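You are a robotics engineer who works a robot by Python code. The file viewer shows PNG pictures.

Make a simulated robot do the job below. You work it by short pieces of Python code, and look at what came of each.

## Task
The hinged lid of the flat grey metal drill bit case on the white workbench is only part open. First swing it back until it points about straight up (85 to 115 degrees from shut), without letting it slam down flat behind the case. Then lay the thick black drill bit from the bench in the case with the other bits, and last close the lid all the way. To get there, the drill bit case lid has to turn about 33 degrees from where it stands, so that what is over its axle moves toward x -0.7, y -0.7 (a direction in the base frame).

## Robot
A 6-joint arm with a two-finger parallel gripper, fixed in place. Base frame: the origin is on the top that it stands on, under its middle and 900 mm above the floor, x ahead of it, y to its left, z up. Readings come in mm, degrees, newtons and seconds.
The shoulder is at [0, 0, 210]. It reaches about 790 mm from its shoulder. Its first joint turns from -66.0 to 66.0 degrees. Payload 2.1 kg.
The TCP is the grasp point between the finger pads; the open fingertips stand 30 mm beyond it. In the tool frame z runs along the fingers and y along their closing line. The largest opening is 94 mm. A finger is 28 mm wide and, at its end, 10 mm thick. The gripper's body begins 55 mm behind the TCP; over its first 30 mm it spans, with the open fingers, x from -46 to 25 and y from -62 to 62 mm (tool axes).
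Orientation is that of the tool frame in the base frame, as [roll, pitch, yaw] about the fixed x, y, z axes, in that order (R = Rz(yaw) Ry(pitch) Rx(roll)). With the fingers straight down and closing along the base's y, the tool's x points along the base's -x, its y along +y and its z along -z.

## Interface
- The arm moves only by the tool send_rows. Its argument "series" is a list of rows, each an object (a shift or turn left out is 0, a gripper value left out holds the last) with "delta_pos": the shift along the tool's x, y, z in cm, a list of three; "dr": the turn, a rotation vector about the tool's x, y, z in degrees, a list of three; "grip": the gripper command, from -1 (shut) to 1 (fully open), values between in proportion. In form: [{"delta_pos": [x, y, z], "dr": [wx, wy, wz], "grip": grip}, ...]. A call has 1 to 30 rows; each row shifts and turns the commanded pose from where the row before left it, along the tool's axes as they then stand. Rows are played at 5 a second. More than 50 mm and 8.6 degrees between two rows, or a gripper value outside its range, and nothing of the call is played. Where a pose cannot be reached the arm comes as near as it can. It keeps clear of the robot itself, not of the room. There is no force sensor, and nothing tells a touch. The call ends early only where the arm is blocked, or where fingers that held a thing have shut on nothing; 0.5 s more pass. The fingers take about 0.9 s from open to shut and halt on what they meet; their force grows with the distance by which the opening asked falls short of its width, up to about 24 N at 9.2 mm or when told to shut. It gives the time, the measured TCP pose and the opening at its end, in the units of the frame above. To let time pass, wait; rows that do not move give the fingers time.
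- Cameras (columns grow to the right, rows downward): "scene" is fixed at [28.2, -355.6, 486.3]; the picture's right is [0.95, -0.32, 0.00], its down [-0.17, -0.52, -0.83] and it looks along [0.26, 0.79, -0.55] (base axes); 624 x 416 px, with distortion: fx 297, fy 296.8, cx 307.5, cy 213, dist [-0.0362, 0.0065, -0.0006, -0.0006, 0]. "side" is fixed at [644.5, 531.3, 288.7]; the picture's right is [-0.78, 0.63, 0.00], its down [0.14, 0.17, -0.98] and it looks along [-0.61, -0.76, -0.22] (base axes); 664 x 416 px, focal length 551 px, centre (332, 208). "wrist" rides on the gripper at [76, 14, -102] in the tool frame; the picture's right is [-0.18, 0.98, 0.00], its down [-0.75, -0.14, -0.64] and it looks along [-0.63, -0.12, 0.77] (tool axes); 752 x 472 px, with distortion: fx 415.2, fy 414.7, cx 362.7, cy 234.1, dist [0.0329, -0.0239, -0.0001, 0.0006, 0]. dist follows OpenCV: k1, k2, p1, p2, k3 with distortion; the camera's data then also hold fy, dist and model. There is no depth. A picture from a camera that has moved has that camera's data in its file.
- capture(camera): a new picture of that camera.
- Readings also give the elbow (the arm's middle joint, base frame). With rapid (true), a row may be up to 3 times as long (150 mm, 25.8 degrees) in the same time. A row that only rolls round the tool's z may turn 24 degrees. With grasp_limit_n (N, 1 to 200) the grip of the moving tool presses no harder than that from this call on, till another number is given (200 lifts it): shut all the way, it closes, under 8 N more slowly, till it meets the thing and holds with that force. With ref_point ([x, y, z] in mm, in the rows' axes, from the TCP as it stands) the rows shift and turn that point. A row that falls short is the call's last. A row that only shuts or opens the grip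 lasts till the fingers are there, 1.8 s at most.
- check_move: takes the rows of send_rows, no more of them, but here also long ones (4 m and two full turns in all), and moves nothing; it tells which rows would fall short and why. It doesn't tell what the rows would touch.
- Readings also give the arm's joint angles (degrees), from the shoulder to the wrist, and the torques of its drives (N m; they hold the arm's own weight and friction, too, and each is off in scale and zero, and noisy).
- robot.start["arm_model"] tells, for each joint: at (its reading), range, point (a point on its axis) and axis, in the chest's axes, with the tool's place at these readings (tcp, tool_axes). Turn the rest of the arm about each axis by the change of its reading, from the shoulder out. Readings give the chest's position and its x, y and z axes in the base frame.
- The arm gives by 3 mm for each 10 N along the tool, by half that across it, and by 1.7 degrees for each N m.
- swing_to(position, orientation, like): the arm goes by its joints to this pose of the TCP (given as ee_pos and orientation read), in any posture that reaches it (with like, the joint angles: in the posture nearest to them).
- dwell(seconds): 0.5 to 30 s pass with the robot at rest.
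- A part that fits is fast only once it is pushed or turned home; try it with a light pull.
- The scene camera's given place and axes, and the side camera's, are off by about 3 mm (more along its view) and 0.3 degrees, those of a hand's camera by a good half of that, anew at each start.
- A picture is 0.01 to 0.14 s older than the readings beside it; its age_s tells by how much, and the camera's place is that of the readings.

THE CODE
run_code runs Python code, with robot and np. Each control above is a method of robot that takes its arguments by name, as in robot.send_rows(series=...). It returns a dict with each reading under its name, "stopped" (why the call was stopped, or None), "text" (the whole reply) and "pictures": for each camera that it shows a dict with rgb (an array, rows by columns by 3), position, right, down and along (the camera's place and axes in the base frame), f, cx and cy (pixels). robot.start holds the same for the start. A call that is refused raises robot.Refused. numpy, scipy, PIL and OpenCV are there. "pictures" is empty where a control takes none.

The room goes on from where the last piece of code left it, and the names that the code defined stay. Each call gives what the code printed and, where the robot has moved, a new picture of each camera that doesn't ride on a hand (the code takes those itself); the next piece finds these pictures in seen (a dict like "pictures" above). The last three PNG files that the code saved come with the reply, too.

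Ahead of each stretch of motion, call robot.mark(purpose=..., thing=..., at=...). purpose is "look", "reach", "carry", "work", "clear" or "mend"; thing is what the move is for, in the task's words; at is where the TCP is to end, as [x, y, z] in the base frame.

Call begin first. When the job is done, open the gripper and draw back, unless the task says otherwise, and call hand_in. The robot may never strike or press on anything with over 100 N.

Request:
begin()

```text
The code runs in /workdir/runs/start0.
time: 0.0
ee_pos: [322.8, 135.7, 315.8]
orientation: [-180.0, 0.0, -180.0]
width: 94.1
joint angles: [-22.9, 1.3, 0.0, 78.3, 0.0, 90.0, 22.8]
joint torques: [-1.01, -6.8, 0.32, -7.02, -0.01, 0.06, -0.01]
elbow: [3.9, 1.7, 459.8]
chest position: [0.2, 1.3, 210.3]
chest axes: [[1.0, 0.0002, 0.0], [-0.0002, 1.0, 0.0], [0.0, 0.0, 1.0]]
at 0 s; pictures: scene, side
```

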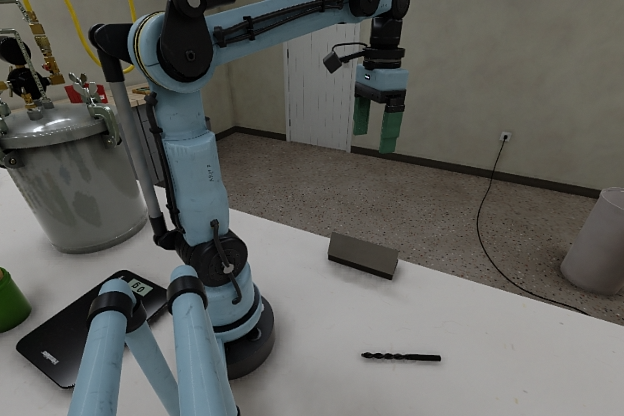

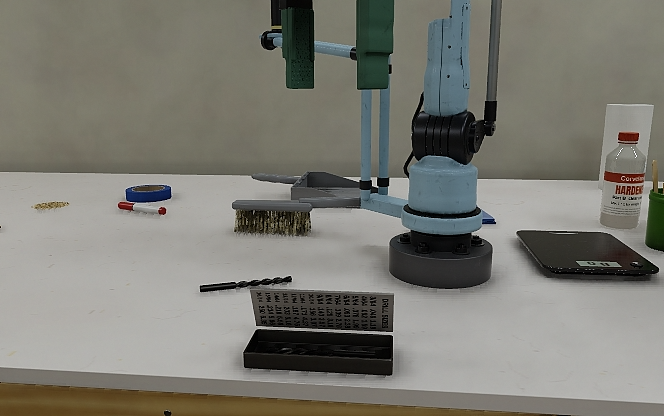

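```python
from PIL import Image
import cv2, json
print({k:v for k,v in robot.start.items() if k not in('pictures','text')})
P=robot.start['pictures']
for k,p in P.items(): print(k,{a:b for a,b in p.items() if a!='rgb'})
w=robot.capture(camera='wrist'); print(w['text'])
W0=w['pictures']['wrist']; print({a:b for a,b in W0.items() if a!='rgb'})
def crop(p,box,s,name):
    im=Image.fromarray(p['rgb']).crop(box); im=im.resize((im.width*s,im.height*s),Image.BICUBIC); im.save(name)
crop(P['scene'],(310,215,460,375),6,'a.png')
crop(P['side'],(185,260,415,390),5,'b.png')
crop(W0,(0,0,752,472),2,'c.png')
```

```text
{'stopped': None, 'time': 0.0, 'ee_pos': [322.8, 135.7, 315.8], 'orientation': [-180.0, 0.0, -180.0], 'width': 94.1, 'joint angles': [-22.9, 1.3, 0.0, 78.3, 0.0, 90.0, 22.8], 'joint torques': [-1.01, -6.8, 0.32, -7.02, -0.01, 0.06, -0.01], 'elbow': [3.9, 1.7, 459.8], 'chest position': [0.2, 1.3, 210.3], 'chest axes': [[1.0, 0.0002, 0.0], [-0.0002, 1.0, 0.0], [0.0, 0.0, 1.0]], 'arm_model': {'at': [-22.85, 1.31, 0.0, 78.3, 0.0, 89.99, 22.84], 'range': [[-64.0, 64.0], [-52.0, 84.0], [0.0, 0.0], [28.0, 167.0], [-164.0, 164.0], [-115.0, 115.0], [-172.0, 172.0]], 'point': [[0.0, 0.0, -110.0], [0.0, 0.0, 0.0], [1.6, 0.7, 75.0], [5.3, 2.2, 249.9], [230.8, 97.3, 300.6], [323.0, 136.1, 300.6], [323.0, 136.1, 239.6]], 'axis': [[0.0, 0.0, -1.0], [0.0, 0.0, 0.0], [0.0, 0.0, 0.0], [0.0, 0.0, 0.0], [0.9215, 0.3884, 0.0], [-0.3884, 0.9215, 0.0], [0.0001, 0.0, -1.0]], 'slides': [False, False, False, False, False, False, False], 'tcp': [323.0, 136.1, 104.6], 'tool_axes': [[-1.0, -0.0003, -0.0001], [-0.0003, 1.0, 0.0], [0.0001, 0.0, -1.0]]}}
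scene {'position': array([  28.2, -355.6,  486.3]), 'right': array([ 0.9488, -0.3159,  0.    ]), 'down': array([-0.1741, -0.5229, -0.8344]), 'along': array([ 0.2636,  0.7917, -0.5511]), 'f': 297.0, 'cx': 307.5, 'cy': 213.0, 'fy': 296.8, 'dist': array([-0.0362,  0.0065, -0.0006, -0.0006,  0.    ]), 'model': 'radial', 'age_s': 0.099}
wrist {'position': array([247.5, 150.2, 417.3]), 'right': array([1.832e-01, 9.831e-01, 7.000e-04]), 'down': array([ 0.7537, -0.1409,  0.642 ]), 'along': array([ 0.6312, -0.1172, -0.7667]), 'f': 415.2, 'cx': 362.7, 'cy': 234.1, 'fy': 414.7, 'dist': array([ 0.0329, -0.0239, -0.0001,  0.0006,  0.    ]), 'model': 'radial', 'age_s': 0.105}
side {'position': array([644.5, 531.3, 288.7]), 'right': array([-0.7801,  0.6257,  0.    ]), 'down': array([ 0.1376,  0.1716, -0.9755]), 'along': array([-0.6103, -0.761 , -0.22  ]), 'f': 550.7, 'cx': 332.0, 'cy': 208.0, 'age_s': 0.083}
taken
{'position': array([247.5, 150.2, 417.3]), 'right': array([1.832e-01, 9.831e-01, 7.000e-04]), 'down': array([ 0.7537, -0.1409,  0.642 ]), 'along': array([ 0.6312, -0.1172, -0.7667]), 'f': 415.2, 'cx': 362.7, 'cy': 234.1, 'fy': 414.7, 'dist': array([ 0.0329, -0.0239, -0.0001,  0.0006,  0.    ]), 'model': 'radial', 'age_s': 0.105}
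at 0 s; pictures: a.png, b.png, c.png
```

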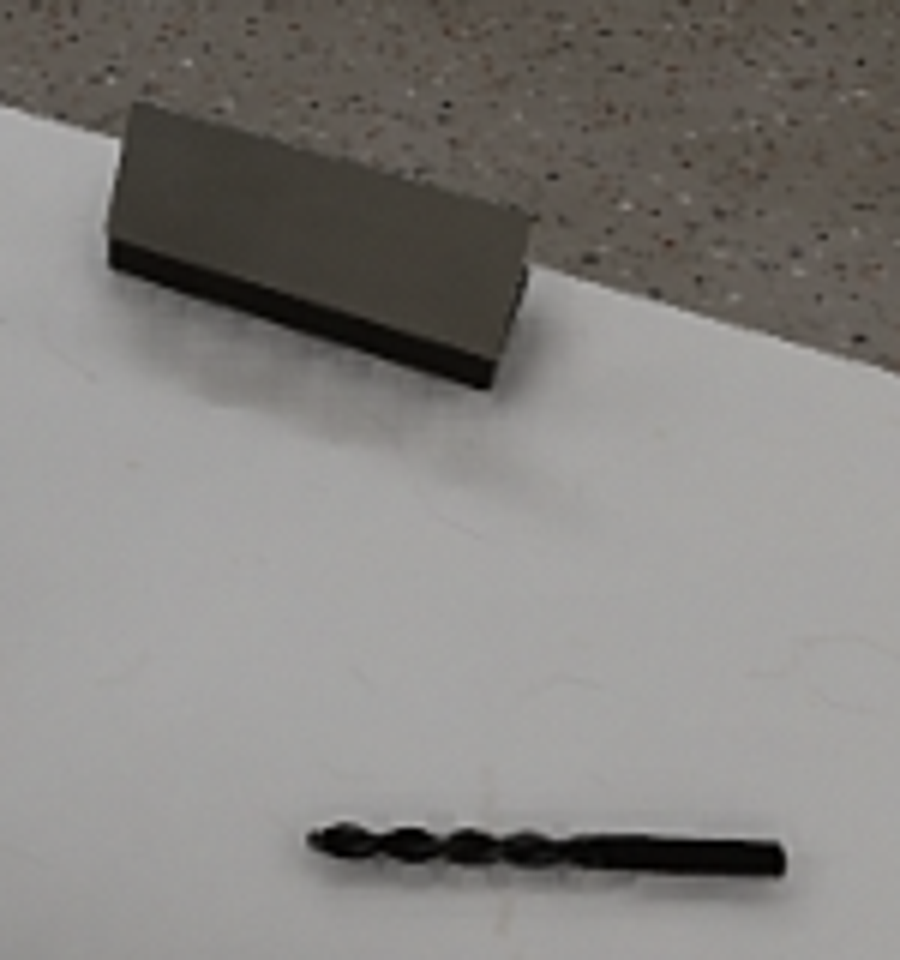

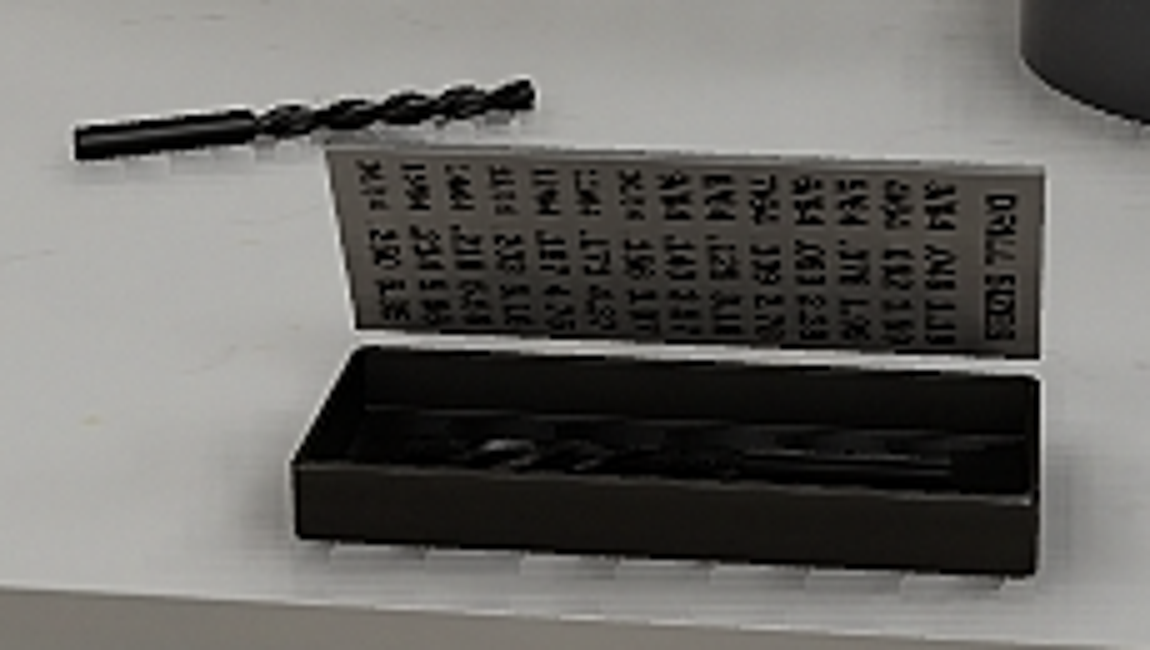

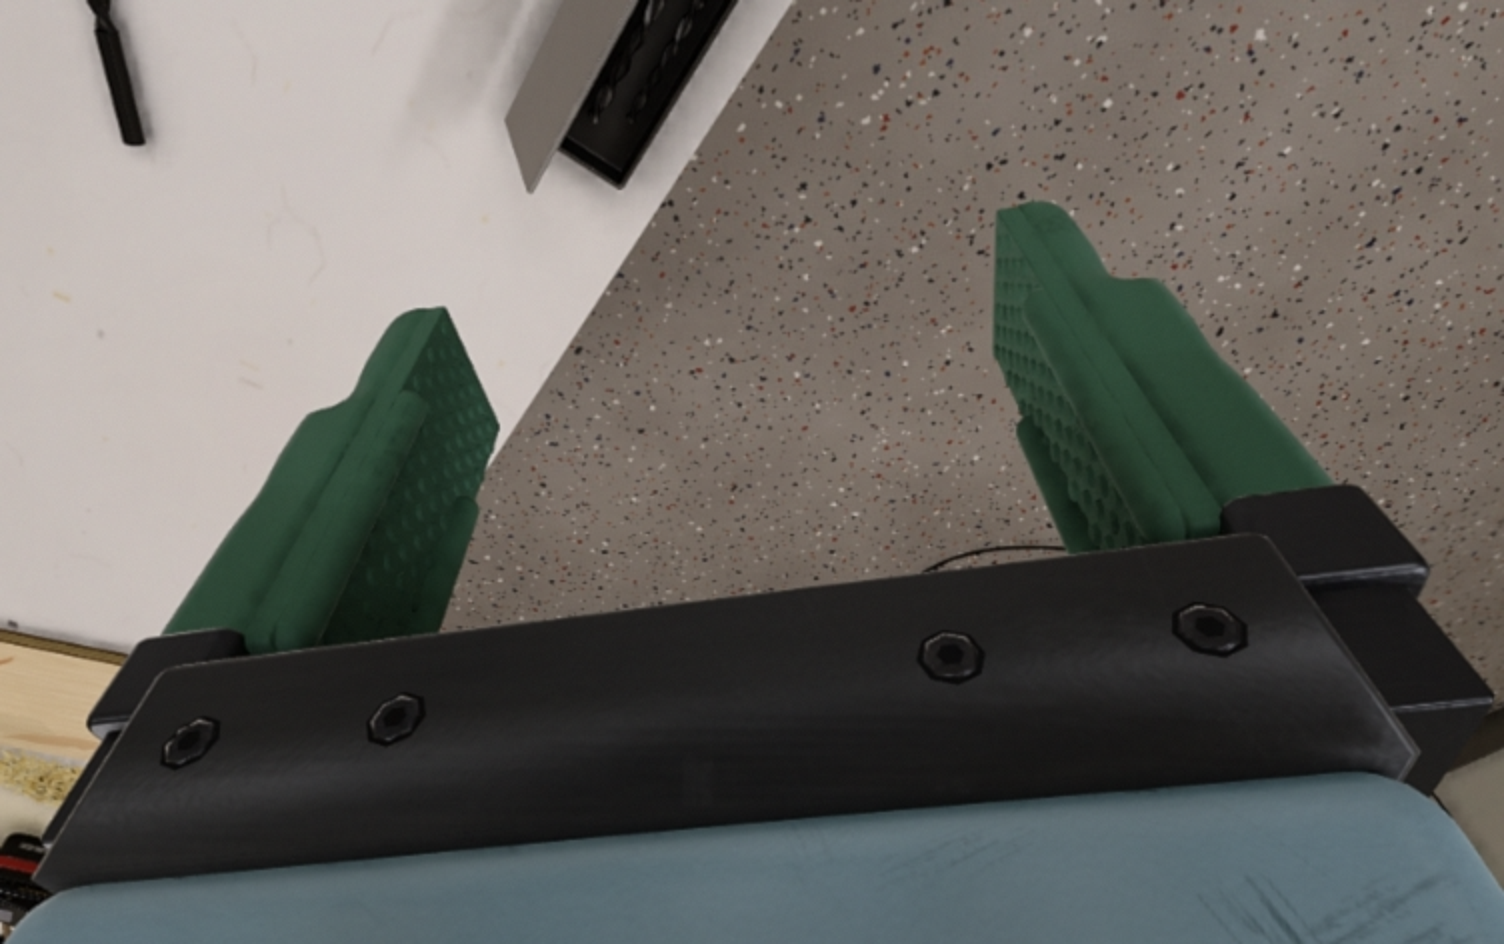

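```python
from scipy.spatial.transform import Rotation as Rot
from scipy.optimize import least_squares
np.set_printoptions(precision=1,suppress=True)
def K(p): return np.array([[p['f'],0,p['cx']],[0,p.get('fy',p['f']),p['cy']],[0,0,1.]])
def D(p): return np.array(p.get('dist',np.zeros(5)),float)
def Rc(p): return np.array([p['right'],p['down'],p['along']],float)
def ray(p,uv):
    n=cv2.undistortPoints(np.array([[uv]],float),K(p),D(p))[0,0]
    d=Rc(p).T@np.array([n[0],n[1],1]); return np.array(p['position'],float),d/np.linalg.norm(d)
def proj(p,X):
    X=np.atleast_2d(np.array(X,float)); c=(X-p['position'])@Rc(p).T
    return cv2.projectPoints(c,np.zeros(3),np.zeros(3),K(p),D(p))[0][:,0]
def onz(p,uv,z):
    o,d=ray(p,uv); return o+d*(z-o[2])/d[2]
def tri(*obs):
    A=np.zeros((3,3));b=np.zeros(3)
    for p,uv in obs:
        o,d=ray(p,uv);M=np.eye(3)-np.outer(d,d);A+=M;b+=M@o
    X=np.linalg.solve(A,b)
    return X,[np.round(proj(p,X)[0]-uv,1) for p,uv in obs]
S,Si=P['scene'],P['side']
sc=lambda x,y:(310+x/6-.5,215+y/6-.5)
si=lambda x,y:(185+x/5-.5,260+y/5-.5)
wr=lambda x,y:(x/2-.5,y/2-.5)
print('lid top +x',tri((S,sc(532,212)),(Si,si(326,146)),(W0,wr(531,193))))
print('lid top -x',tri((S,sc(134,100)),(Si,si(1046,168))))
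print('lid bot +x',tri((S,sc(497,360)),(Si,si(357,328)),(W0,wr(505,121))))
print('lid bot -x',tri((S,sc(108,236)),(Si,si(1041,358))))
print('front top +x',tri((Si,si(291,461)),(W0,wr(622,188))))
print('bit shank end',tri((S,sc(786,860)),(Si,si(76,144)),(W0,wr(135,144))))
print('bit tip',tri((S,sc(306,840)),(Si,si(537,93))))
for z in (0,):
  print(onz(S,sc(110,268),z),onz(S,sc(490,390),z),onz(Si,si(297,538),z),onz(Si,si(1035,577),z))
def bright(p,box,s,name,g=0.5):
    im=Image.fromarray((255*(p['rgb']/255.)**g).astype(np.uint8)).crop(box); im=im.resize((im.width*s,im.height*s),Image.BICUBIC); im.save(name)
bright(Si,(232,280,402,385),8,'a.png')
bright(W0,(230,0,400,110),8,'b.png')
```

```text
lid top +x (array([365.6,  43.2,  73.4]), [array([ 0.1, -0.8]), array([0.2, 1.4]), array([-1.9, -0.5])])
lid top -x (array([254.1, 147. ,  74.3]), [array([-0.2, -0.1]), array([-0.6,  0.2])])
lid bot +x (array([349.9,  26.3,  20.9]), [array([-0.1, -0.7]), array([-0. ,  1.3]), array([-2. , -0.1])])
lid bot -x (array([239.5, 132.5,  21.5]), [array([-0.3, -0.2]), array([-0.7,  0.2])])
front top +x (array([391.2,  71.5,  20.9]), [array([1.2, 0.5]), array([-0.7,  1.3])])
bit shank end (array([ 332. , -159.7,    4.6]), [array([-1. , -1.1]), array([-1. ,  1.4]), array([-3.2, -0.1])])
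bit tip (array([ 204.9, -112.4,    6.4]), [array([-0., -0.]), array([-0.1,  0. ])])
[243.5 136.1   0. ] [352.7  28.9   0. ] [388.1  64.4   0. ] [279.  172.2   0. ]
at 0 s; pictures: a.png, b.png
```

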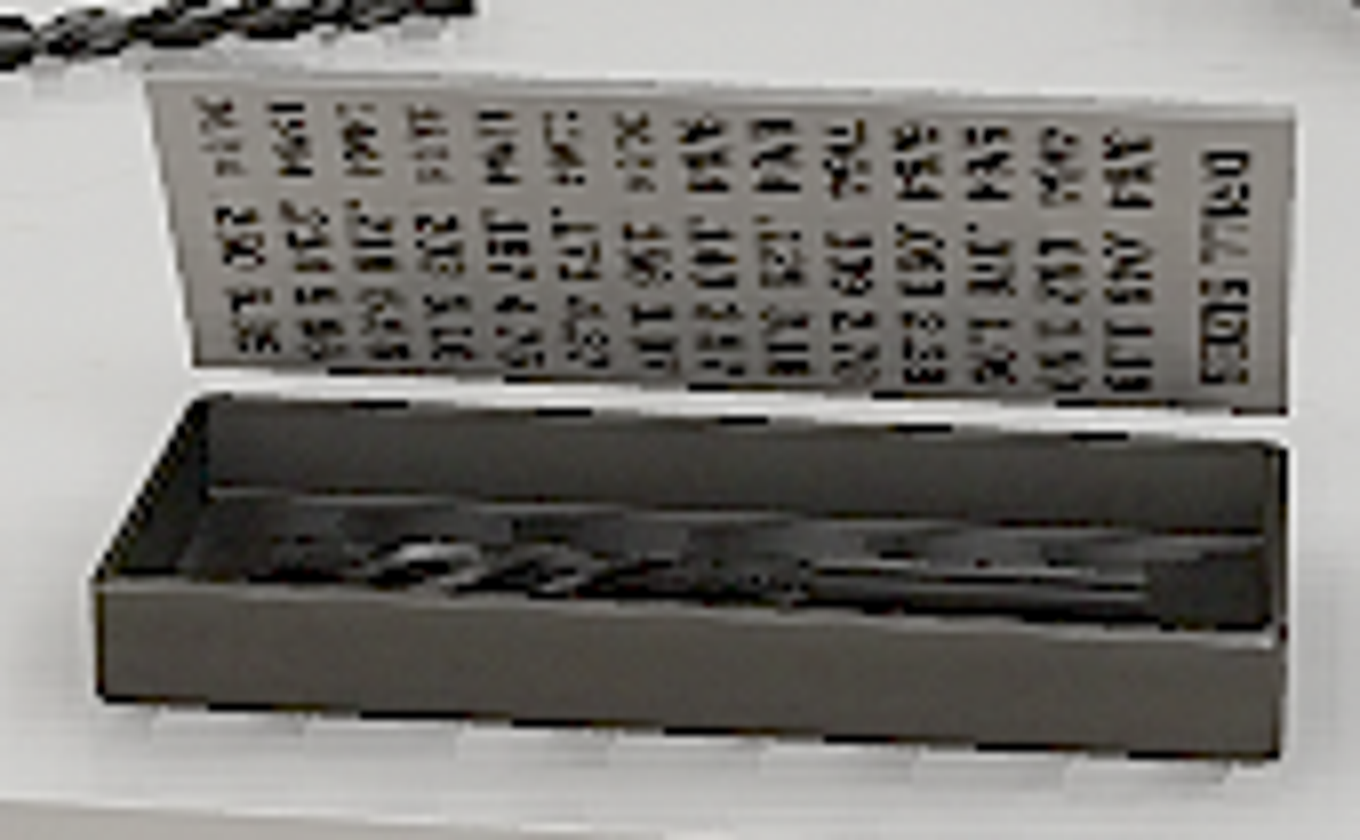

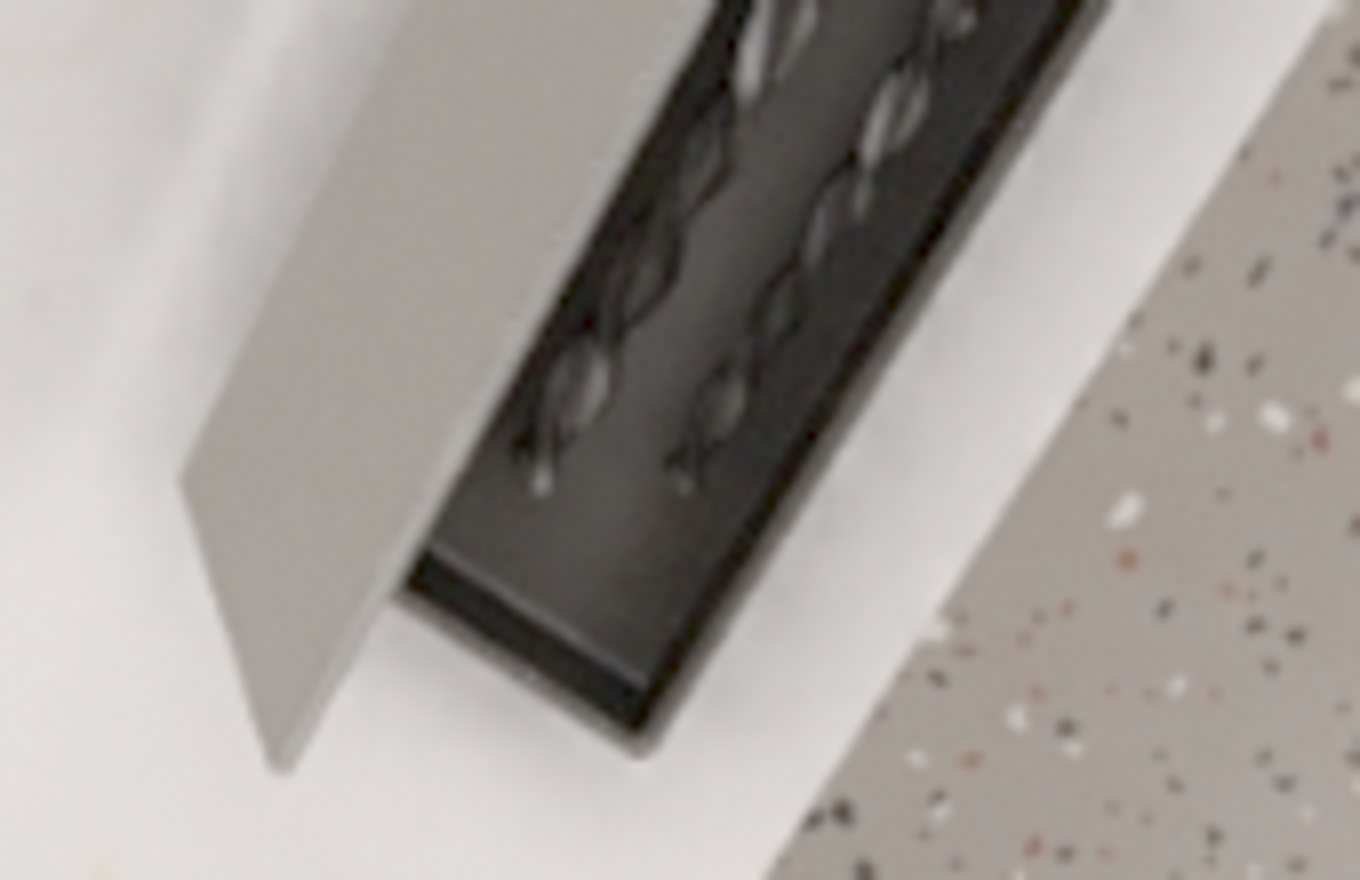

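```python
si8=lambda x,y:(232+x/8-.5,280+y/8-.5)
wr8=lambda x,y:(230+x/8-.5,y/8-.5)
def adj(p,d):
    q=dict(p); R=Rot.from_rotvec(np.radians(d[3:])).as_matrix()
    q['position']=p['position']+d[:3]
    for k in('right','down','along'): q[k]=R@p[k]
    return q
def frame(a):
    a=np.radians(a); return np.array([np.cos(a),np.sin(a),0]),np.array([-np.sin(a),np.cos(a),0])
Z=np.array([0,0,1.])
def mp(m,name):
    x,y,a,L,Wd,H,v0,z0,v1,z1=m
    U,V=frame(a); O=np.array([x,y,0]); s=1 if name[-1]=='+' else -1
    v,z={'rb':(0,0),'rt':(0,H),'fb':(Wd,0),'ft':(Wd,H),'lb':(v0,z0),'lt':(v1,z1)}[name[:2]]
    return O+U*s*L/2+V*v+Z*z
obs=[(0,'lt+',sc(532,212)),(0,'lt-',sc(134,100)),(0,'lb+',sc(497,360)),(0,'lb-',sc(108,236)),(0,'rb-',sc(110,268)),(0,'rb+',sc(490,390)),
(1,'lt+',si8(143,68)),(1,'lt-',si8(1297,106)),(1,'lb+',si8(196,362)),(1,'lb-',si8(1288,410)),(1,'rt+',si8(197,394)),(1,'rt-',si8(1288,443)),(1,'ft+',si8(90,583)),(1,'ft-',si8(1285,645)),(1,'fb+',si8(98,702)),(1,'fb-',si8(1280,762)),
(2,'lb+',wr8(178,483)),(2,'lt+',wr8(274,776)),(2,'ft+',wr8(645,764))]
cams=[S,Si,W0]
def res(x):
    m=x[:10]; r=[]
    cs=[adj(c,x[10+6*i:16+6*i]) for i,c in enumerate(cams)]
    for i,n,uv in obs: r+=list((proj(cs[i],mp(m,n))[0]-uv)/0.5)
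    for i,s in enumerate((1,1,.6)): r+=list(x[10+6*i:13+6*i]/(2.5*s))+list(x[13+6*i:16+6*i]/(.25*s))
    return np.array(r)
f=least_squares(res,np.r_[297,82,-43.5,153,55,19,-2,21,21,74,np.zeros(18)])
m=f.x[:10];print(m,f.x[10:].reshape(3,6),f.cost, np.sqrt(np.diag(np.linalg.inv(f.jac.T@f.jac)))[:10])
print('angle',np.degrees(np.arctan2(m[9]-m[7],m[8]-m[6])),np.hypot(m[9]-m[7],m[8]-m[6]))
cs=[adj(c,f.x[10+6*i:16+6*i]) for i,c in enumerate(cams)]
U,V=frame(m[2]);O=np.array([m[0],m[1],0])
loc=lambda X:np.array([(X-O)@U,(X-O)@V,X[2]])
print(loc(onz(cs[2],wr8(541,490),6)),loc(onz(cs[2],wr8(685,490),6)),loc(onz(cs[2],wr8(780,20),6)),loc(onz(cs[2],wr8(950,15),6)))
print('bit shank end',tri((cs[0],sc(786,860)),(cs[1],si(76,144)),(cs[2],wr(135,144))))
print('bit tip',tri((cs[0],sc(306,840)),(cs[1],si(537,93))))
```

```text
[298.4  83.2 -44.6 153.1  56.6  16.4  -3.9  19.5  18.7  72.7] [[ 0.2  0.1  0.4  0.   0.  -0. ]
 [ 0.6  1.3 -1.1  0.1 -0.2  0. ]
 [-0.3 -0.5 -0.5 -0.   0.  -0. ]] 5.364987293062279 [1.7 1.7 0.3 0.6 1.  0.5 0.9 0.6 1.  0.6]
angle 67.02940262820421 57.820194889240526
[58.4 31.5  6. ] [48.8 45.6  6. ] [ 0.  29.7  6. ] [-10.8  44.8   6. ]
bit shank end (array([ 332.8, -159.8,    2.7]), [array([-0.9, -0.2]), array([-0.7,  0.2]), array([-0.7,  0.4])])
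bit tip (array([ 206.8, -110.4,    3.2]), [array([0.2, 0. ]), array([0.2, 0. ])])
at 0 s; pictures: none, as the robot has not moved
```

```python
def pose(r): return np.array(r['ee_pos'],float),Rot.from_euler('xyz',r['orientation'],degrees=True).as_matrix()
p0,R0=pose(robot.start)
def toolx(uv,x):
    o,d=ray(W0,uv); o=R0.T@(o-p0); d=R0.T@d; return o+d*(x-o[0])/d[0]
def tooly(uv,y):
    o,d=ray(W0,uv); o=R0.T@(o-p0); d=R0.T@d; return o+d*(y-o[1])/d[1]
print('inner corners',tooly(wr(997,210),47),tooly(wr(994,355),47),tooly(wr(444,307),-47),tooly(wr(499,428),-47))
for x in (14,11):
  print([toolx(wr(*q),x) for q in [(997,210),(1035,201),(1058,207),(1075,228),(1110,277),(1157,280),(1215,350),(1330,485)]])
  print([toolx(wr(*q),x) for q in [(444,307),(410,310),(392,322),(352,398),(308,413),(255,500),(163,632)]])
bright(Si,(260,0,410,100),8,'a.png',.6)
bright(S,(315,20,425,160),7,'b.png',.6)
bright(W0,(20,0,100,90),10,'c.png',.7)
```

```text
inner corners [14.7 47.  26.7] [-12.3  47.   26.1] [ 13.9 -47.   28.2] [-13.  -47.   28.1]
[array([14. , 47.4, 28.2]), array([14. , 53.5, 29. ]), array([14. , 56. , 25.5]), array([14. , 56.2, 17.6]), array([14. , 55.9,  1.9]), array([14. , 60.9, -0.8]), array([ 14. ,  60.7, -18.1]), array([ 14. ,  60.8, -42. ])]
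[array([ 14. , -46.9,  28. ]), array([ 14. , -53.5,  29. ]), array([ 14. , -55.7,  25.6]), array([ 14. , -54.6,   2.4]), array([ 14. , -60.8,   0.1]), array([ 14. , -60.1, -19.5]), array([ 14. , -60.9, -41.4])]
[array([11. , 49. , 34.6]), array([11. , 55.4, 35.4]), array([11. , 58.1, 31.7]), array([11. , 58.2, 23.4]), array([11. , 57.9,  7. ]), array([11. , 63.2,  4.1]), array([ 11. ,  63. , -14.1]), array([ 11. ,  63. , -39.1])]
[array([ 11. , -49.9,  34.3]), array([ 11. , -56.8,  35.4]), array([ 11. , -59.1,  31.8]), array([ 11. , -58. ,   7.5]), array([ 11. , -64.5,   5.1]), array([ 11. , -63.8, -15.5]), array([ 11. , -64.6, -38.4])]
at 0 s; pictures: a.png, b.png, c.png
```

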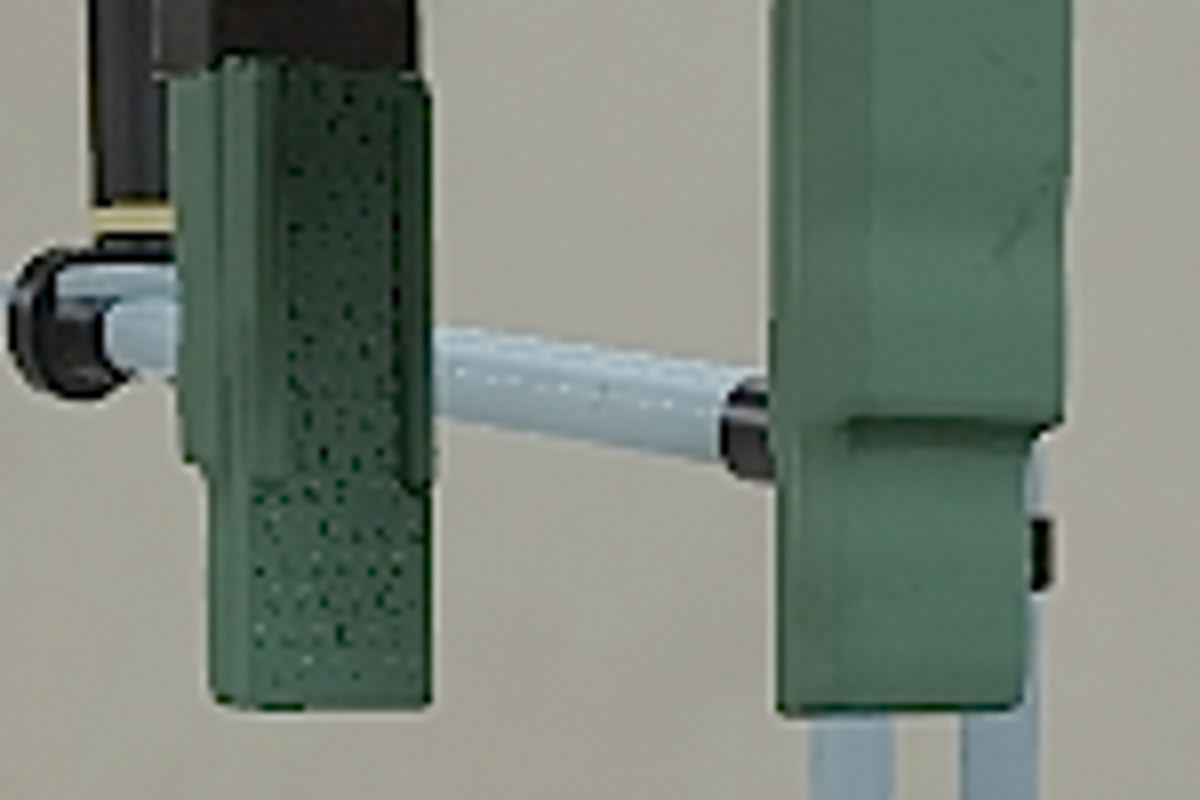

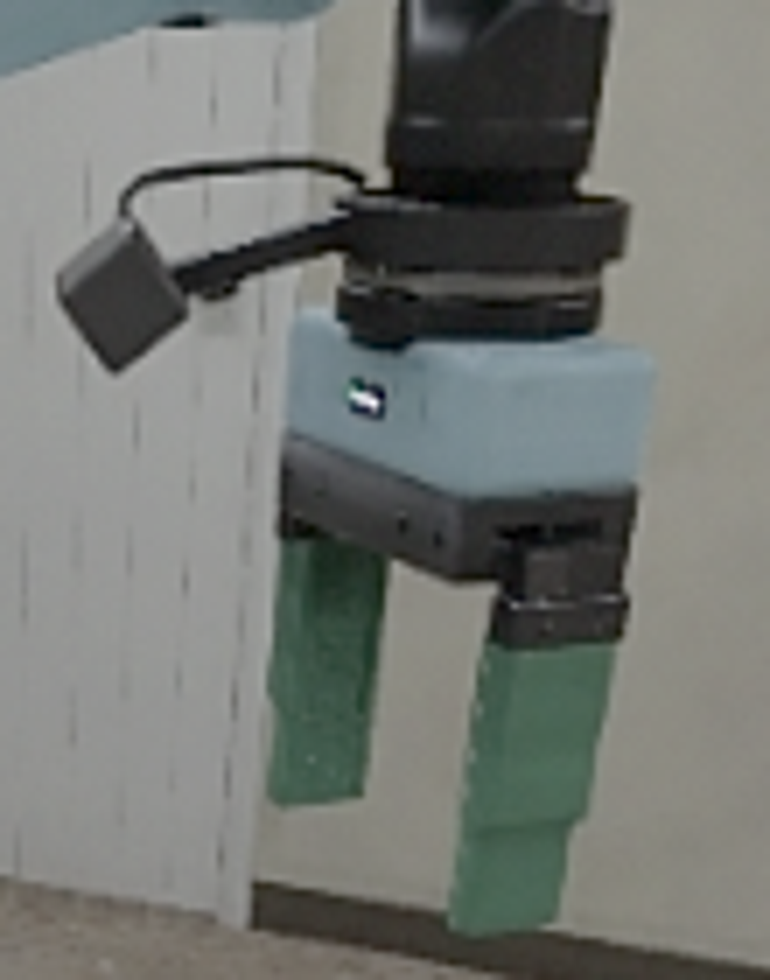

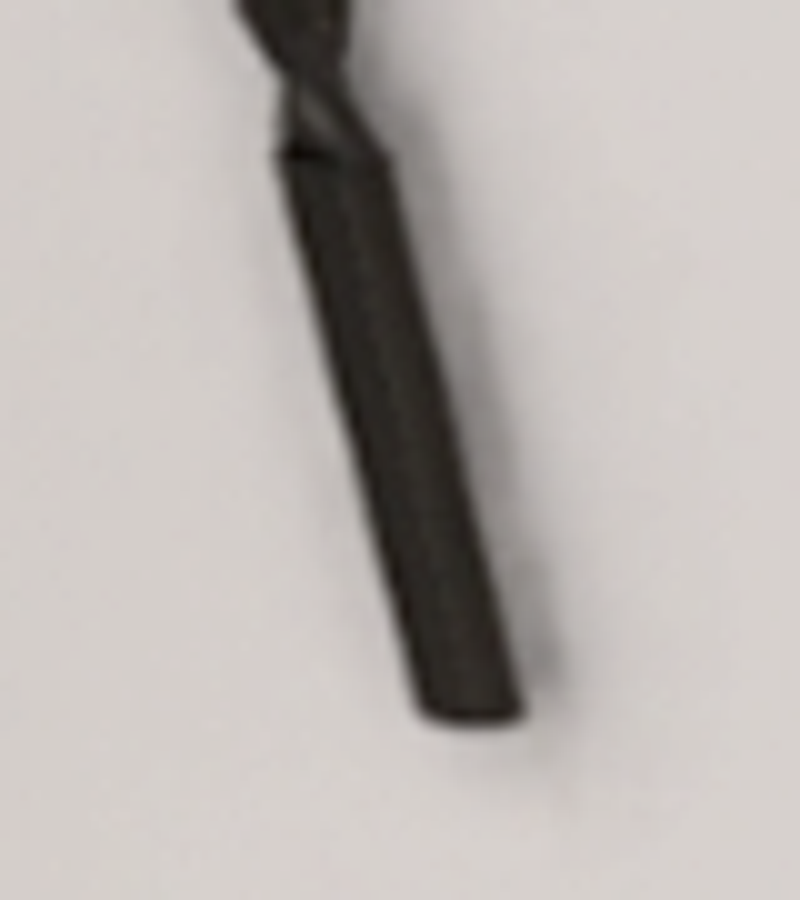

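```python
cmd={'p':p0.copy(),'R':R0.copy(),'w':94.}
def Rdown(a): return Rot.from_euler('z',a,degrees=True).as_matrix()@np.diag([-1.,1,-1])
def Wp(u,v,z): return O+U*u+V*v+Z*z
def mkrows(poses):
    p,R=cmd['p'],cmd['R'];rows=[]
    for q,Q,w in poses:
        r={'delta_pos':[float(a) for a in R.T@(q-p)/10],'dr':[float(a) for a in Rot.from_matrix(R.T@Q).as_rotvec(degrees=True)]}
        if w is not None: r['grip']=float(np.clip(w/47-1,-1,1))
        rows.append(r);p,R=q,Q
    return rows
def play(poses,**kw):
    global last
    r=robot.send_rows(series=mkrows(poses),**kw); last=r
    cmd['p'],cmd['R']=poses[-1][0].copy(),poses[-1][1].copy()
    for q in poses:
        if q[2] is not None: cmd['w']=q[2]
    p,R=pose(r)
    print('t',r['time'],'stopped',r['stopped'],'pos',p,'loc',loc(p),'err',p-cmd['p'],Rot.from_matrix(R@cmd['R'].T).as_rotvec(degrees=True),'w',r['width'],r['joint angles'],r['joint torques'])
    return r
ease=lambda t:.5-.5*np.cos(np.pi*t)
def slerp(A,B,s): return A@Rot.from_rotvec(Rot.from_matrix(A.T@B).as_rotvec()*s).as_matrix()
def bez(pts,s):
    pts=[np.array(a,float) for a in pts]
    while len(pts)>1: pts=[a+(b-a)*s for a,b in zip(pts,pts[1:])]
    return pts[0]
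def path(pts,R1=None,n=8,w=None,start=None):
    p,R,w0=start or (cmd['p'],cmd['R'],cmd['w'])
    if R1 is None:R1=R
    out=[]
    for i in range(1,n+1):
        s=ease(i/n); out.append((bez([p]+list(pts),s),slerp(R,R1,s),None if w is None else w))
    return out
ps=path([Wp(0,16,125)],Rdown(m[2]),n=10,w=32)
print(robot.check_move(series=mkrows(ps))['text'])
robot.mark(purpose='reach',thing='lid of the drill bit case',at=[float(a) for a in Wp(0,16,92)])
r=play(ps)
print(r['pictures'].keys())
W1=robot.capture(camera='wrist')['pictures']['wrist']
bright(W1,(0,0,752,472),2,'a.png',.6)
```

```text
every row is in reach
t 2.5 stopped None pos [309.7  94.3 124.6] loc [  0.2  15.8 124.6] err [ 0.1 -0.3 -0.4] [ 0.1 -0.2 -0.1] w 31.8 [-16.9, 3.4, 0.0, 123.9, 0.0, 89.7, 61.5] [-0.46, -6.85, 0.21, -6.55, -0.01, 0.03, -0.04]
dict_keys([])
at 2 s; pictures: scene, side, a.png
```

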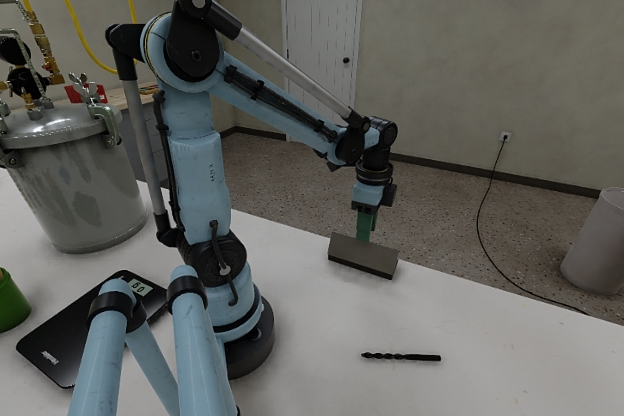

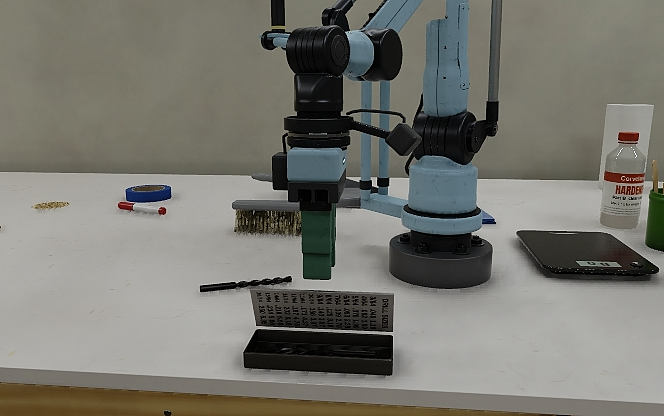

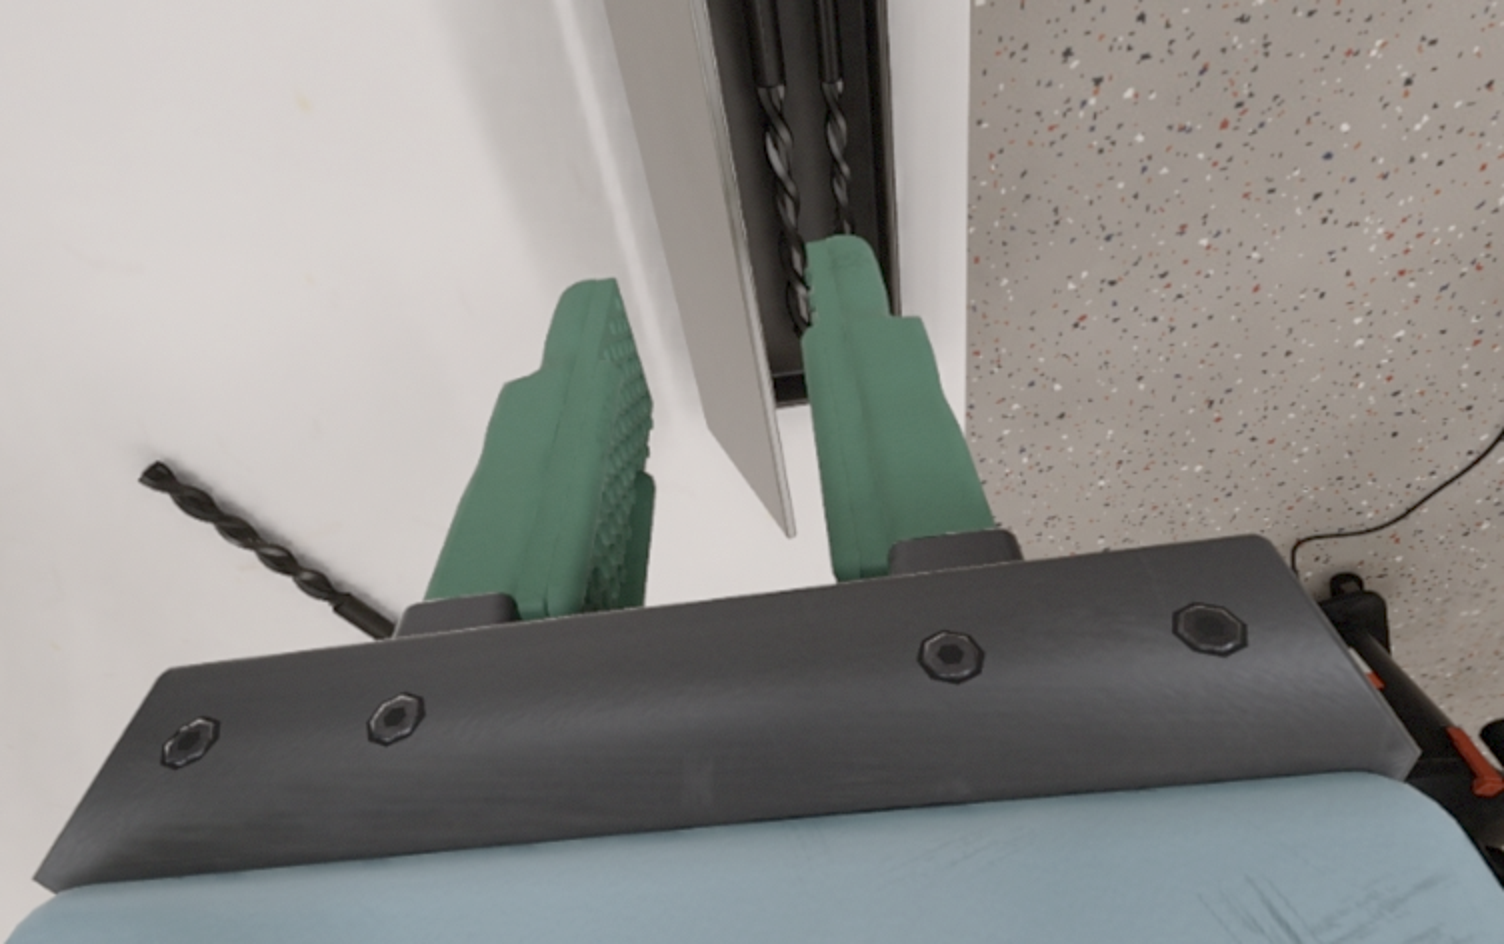

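```python
def overlay(p,box,s,name,segs,g=.6):
    im=Image.fromarray((255*(p['rgb']/255.)**g).astype(np.uint8)).crop(box); im=np.array(im.resize((im.width*s,im.height*s),Image.BICUBIC))
    for a,b in segs:
        X=np.linspace(a,b,20); X=X[(X-p['position'])@p['along']>20]
        q=(proj(p,X)+.5-np.array(box[:2]))*s
        cv2.polylines(im,[np.round(q).astype(np.int32)],False,(255,0,0),1,cv2.LINE_AA)
    Image.fromarray(im).save(name)
def boxsegs(m,lid=True):
    e=[('rt-','rt+'),('ft-','ft+'),('rt-','ft-'),('rt+','ft+'),('fb-','fb+'),('fb-','ft-'),('fb+','ft+')]
    if lid:e+=[('lt-','lt+'),('lb-','lb+'),('lt-','lb-'),('lt+','lb+')]
    return [(mp(m,a),mp(m,b)) for a,b in e]
overlay(W1,(280,0,480,280),5,'a.png',boxsegs(m))
print('lid top',loc(onz(W1,wr(788,537),72.7)),loc(onz(W1,wr(795,536),72)),loc(onz(W1,wr(689,2),72.7)),loc(onz(W1,wr(704,2),72)))
print('lid bot',loc(onz(W1,wr(708,427),19.5)),loc(onz(W1,wr(603,2),19.5)))
print('front',loc(onz(W1,wr(888,2),16.4)),loc(onz(W1,wr(902,312),16.4)))
print('bits',[loc(onz(W1,wr(*q),6)) for q in[(755,85),(784,85),(821,80),(844,80)]])
print('tip',tri((cs[0],sc(306,840)),(cs[1],si(537,93)),(W1,wr(146,468))))
```

```text
lid top [77.6 17.3 72.7] [78.3 19.1 72. ] [-47.5  18.   72.7] [-47.   20.4  72. ]
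lid bot [77.8 -4.6 19.5] [-41.3  -4.2  19.5]
front [-29.   57.9  16.4] [50.2 57.4 16.4]
bits [array([-14.6,  25.8,   6. ]), array([-13.2,  32.9,   6. ]), array([-12.7,  42.1,   6. ]), array([-11.6,  47.7,   6. ])]
tip (array([ 207. , -110.4,    3.2]), [array([ 0.3, -0. ]), array([0.1, 0.1]), array([-0.5, -0.3])])
at 2 s; pictures: a.png
```

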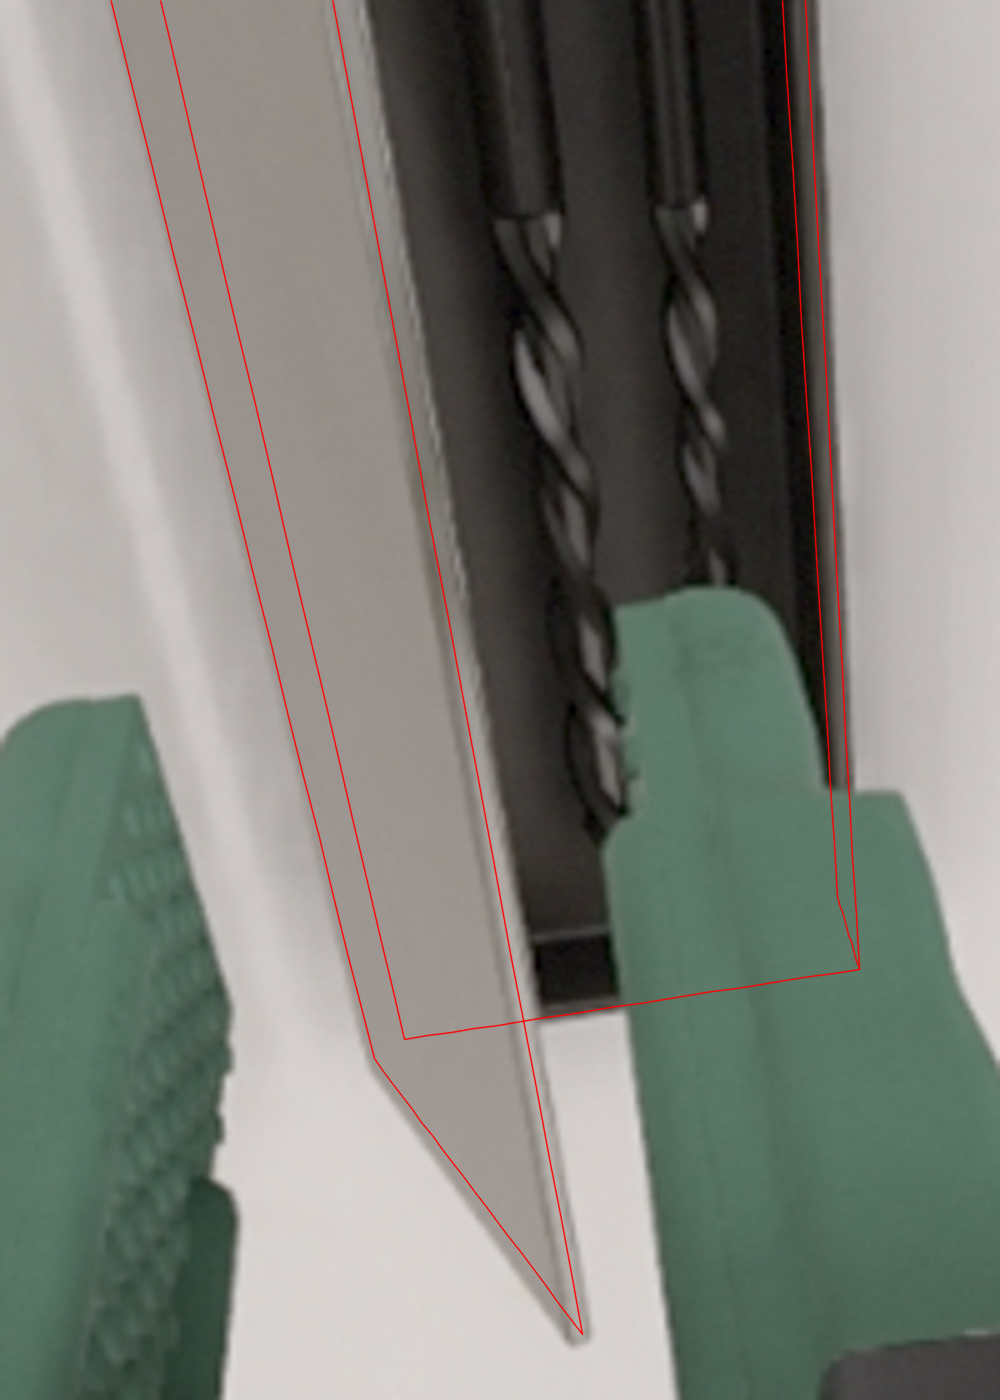

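```python
robot.mark(purpose='reach',thing='lid of the drill bit case',at=[float(a) for a in Wp(0,8,92)])
r=play(path([Wp(0,12,100),Wp(0,8,92)],n=4))
robot.mark(purpose='work',thing='lid of the drill bit case',at=[float(a) for a in Wp(0,-27.5,93)])
r=play(path([Wp(0,-27.5,93)],n=10))
W2=robot.capture(camera='wrist')['pictures']['wrist']
bright(W2,(0,0,752,472),2,'a.png',.6)
```

```text
t 3.7 stopped None pos [303.7  89.6  90.4] loc [-0.7  8.3 90.4] err [-0.3  0.7 -1.6] [ 0.1 -0.2  0.2] w 31.8 [-16.4, 7.7, 0.0, 133.1, 0.0, 89.7, 60.9] [-1.28, -6.41, 0.42, -5.89, -0.03, 0.06, 0.02]
t 5.8 stopped None pos [279.9  63.8  91.8] loc [  0.4 -26.8  91.8] err [ 0.8  0.2 -1.2] [ 0.1 -0.2  0.2] w 31.8 [-12.9, 1.1, 0.0, 133.5, 0.1, 89.7, 57.4] [-0.55, -5.6, 0.16, -5.74, -0.01, 0.07, -0.08]
at 6 s; pictures: scene, side, a.png
```

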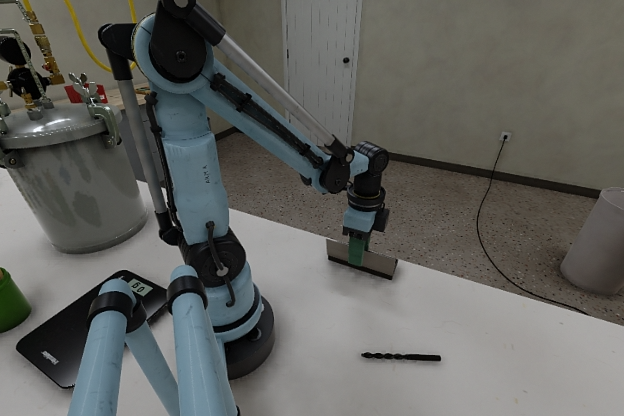

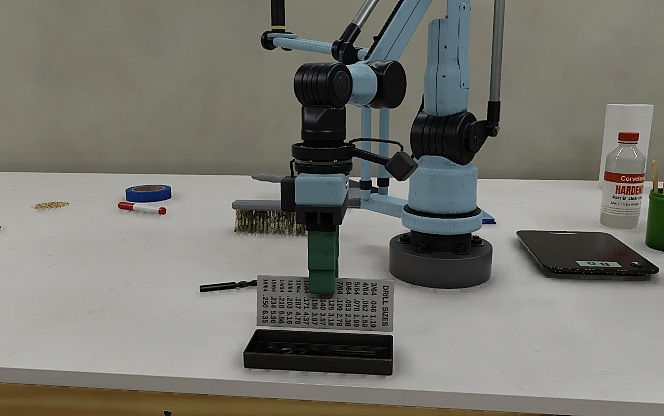

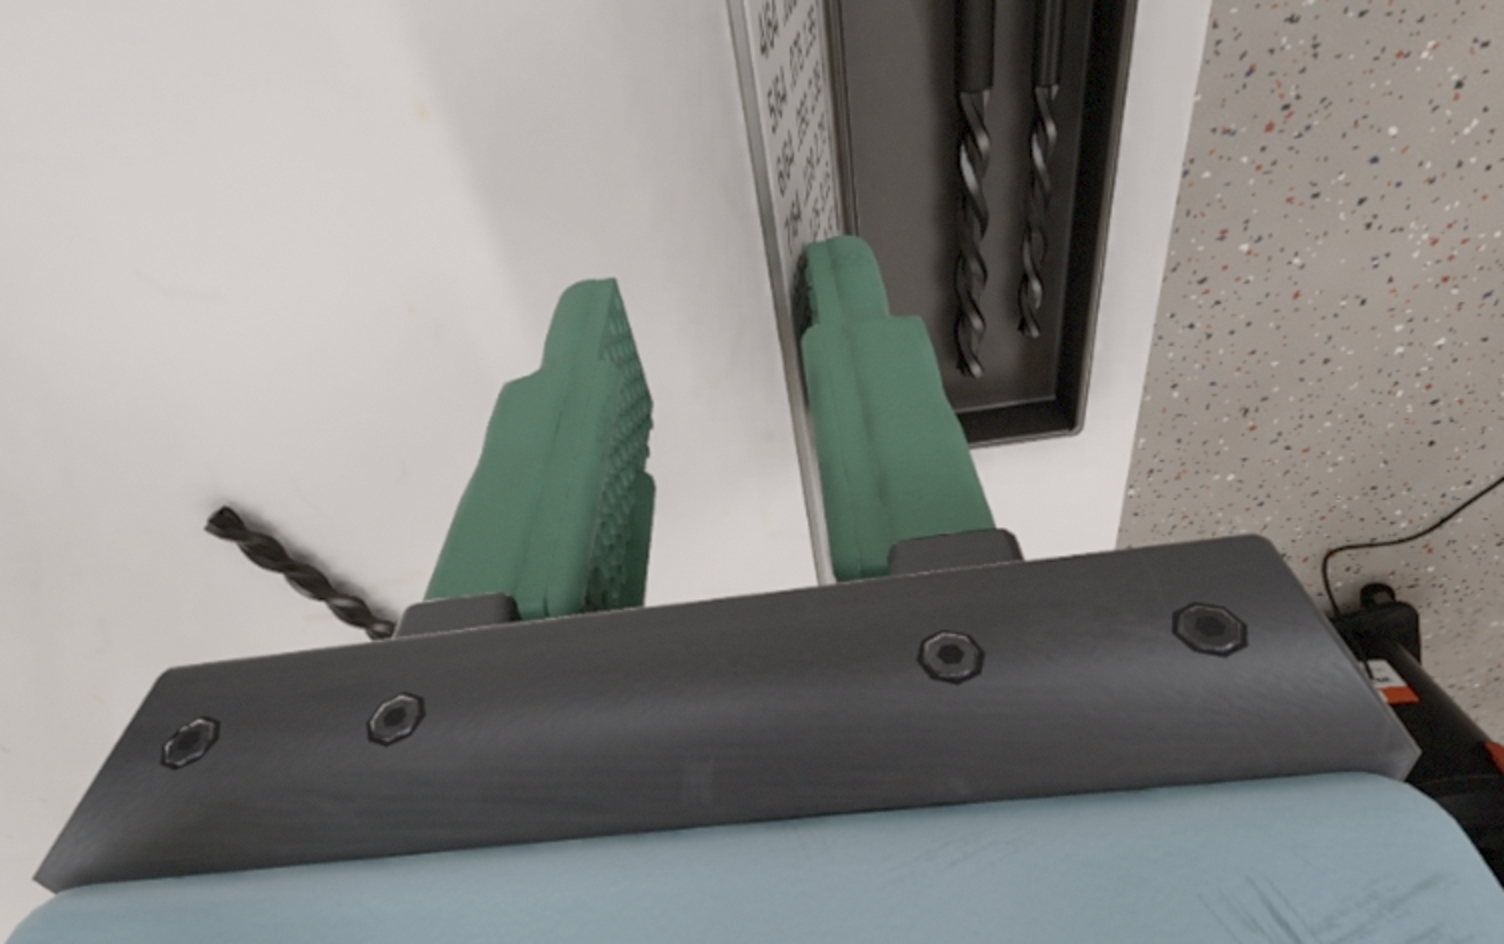

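```python
S2=adj(seen['scene'],f.x[10:16]);Si2=adj(seen['side'],f.x[16:22])
HV,HZ=-2.7,16.
def lidm(ang):
    a=np.radians(ang-67);R=np.array([[np.cos(a),-np.sin(a)],[np.sin(a),np.cos(a)]]);h=np.array([HV,HZ])
    return np.r_[m[:6],h+R@(m[6:8]-h),h+R@(m[8:10]-h)]
print(lidm(100))
overlay(W2,(350,0,590,300),5,'a.png',boxsegs(lidm(100)))
overlay(Si2,(232,265,402,385),8,'b.png',boxsegs(lidm(100)))
overlay(S2,(315,225,410,290),12,'c.png',boxsegs(lidm(100)))
print('lid top',loc(onz(W2,wr(727,2),75)),loc(onz(W2,wr(745,2),75)),loc(onz(W2,wr(817,580),75)))
print('rear wall',[loc(onz(W2,wr(*q),16.4)) for q in[(830,2),(841,2),(848,228),(857,228)]])
print('front wall',[loc(onz(W2,wr(*q),16.4)) for q in[(1128,2),(1138,2),(1075,428),(1083,434),(972,440),(972,448)]])
print('floor corner',[loc(onz(W2,wr(1055,398),z)) for z in (0,1,2,3)])
print('bits',[loc(onz(W2,wr(*q),6)) for q in[(957,92),(992,90),(1034,87),(1060,86),(972,376),(1030,336)]])
a,e=tri((W1,wr(769.5,86)),(W2,wr(974.5,91)));print(loc(a),e)
a,e=tri((W1,wr(832.5,81)),(W2,wr(1047,86)));print(loc(a),e)
print('tip',tri((cs[0],sc(306,840)),(cs[1],si(537,93)),(W1,wr(146,468)),(W2,wr(213,516))))
```

```text
[298.4  83.2 -44.6 153.1  56.6  16.4  -5.6  18.3 -15.7  75.3]
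lid top [-53.5 -16.3  75. ] [-53.1 -14.   75. ] [ 57.  -17.2  75. ]
rear wall [array([-38.9,   1.1,  16.4]), array([-38.5,   3.1,  16.4]), array([ 6.7,  0.5, 16.4]), array([ 7. ,  2.5, 16.4])]
front wall [array([-28.3,  56.6,  16.4]), array([-28. ,  58.4,  16.4]), array([74.5, 55.4, 16.4]), array([77. , 57.7, 16.4]), array([73.6, 28.3, 16.4]), array([76.4, 28.3, 16.4])]
floor corner [array([76.2, 55.1,  0. ]), array([75.4, 54.8,  1. ]), array([74.6, 54.4,  2. ]), array([73.8, 54.1,  3. ])]
bits [array([-14.7,  26.9,   6. ]), array([-13.7,  34.2,   6. ]), array([-12.6,  43. ,   6. ]), array([-11.8,  48.4,   6. ]), array([59.9, 30.6,  6. ]), array([50. , 45.3,  6. ])]
[-15.5  29.3  11.1] [array([ 0.1, -0.9]), array([-0.1,  1. ])]
[-13.1  44.6   9.3] [array([ 0.1, -0.7]), array([-0.1,  0.7])]
tip (array([ 206.9, -110.6,    3.4]), [array([0.3, 0. ]), array([ 0.1, -0.1]), array([-0.9,  0.1]), array([ 0.6, -0.8])])
at 6 s; pictures: a.png, b.png, c.png
```

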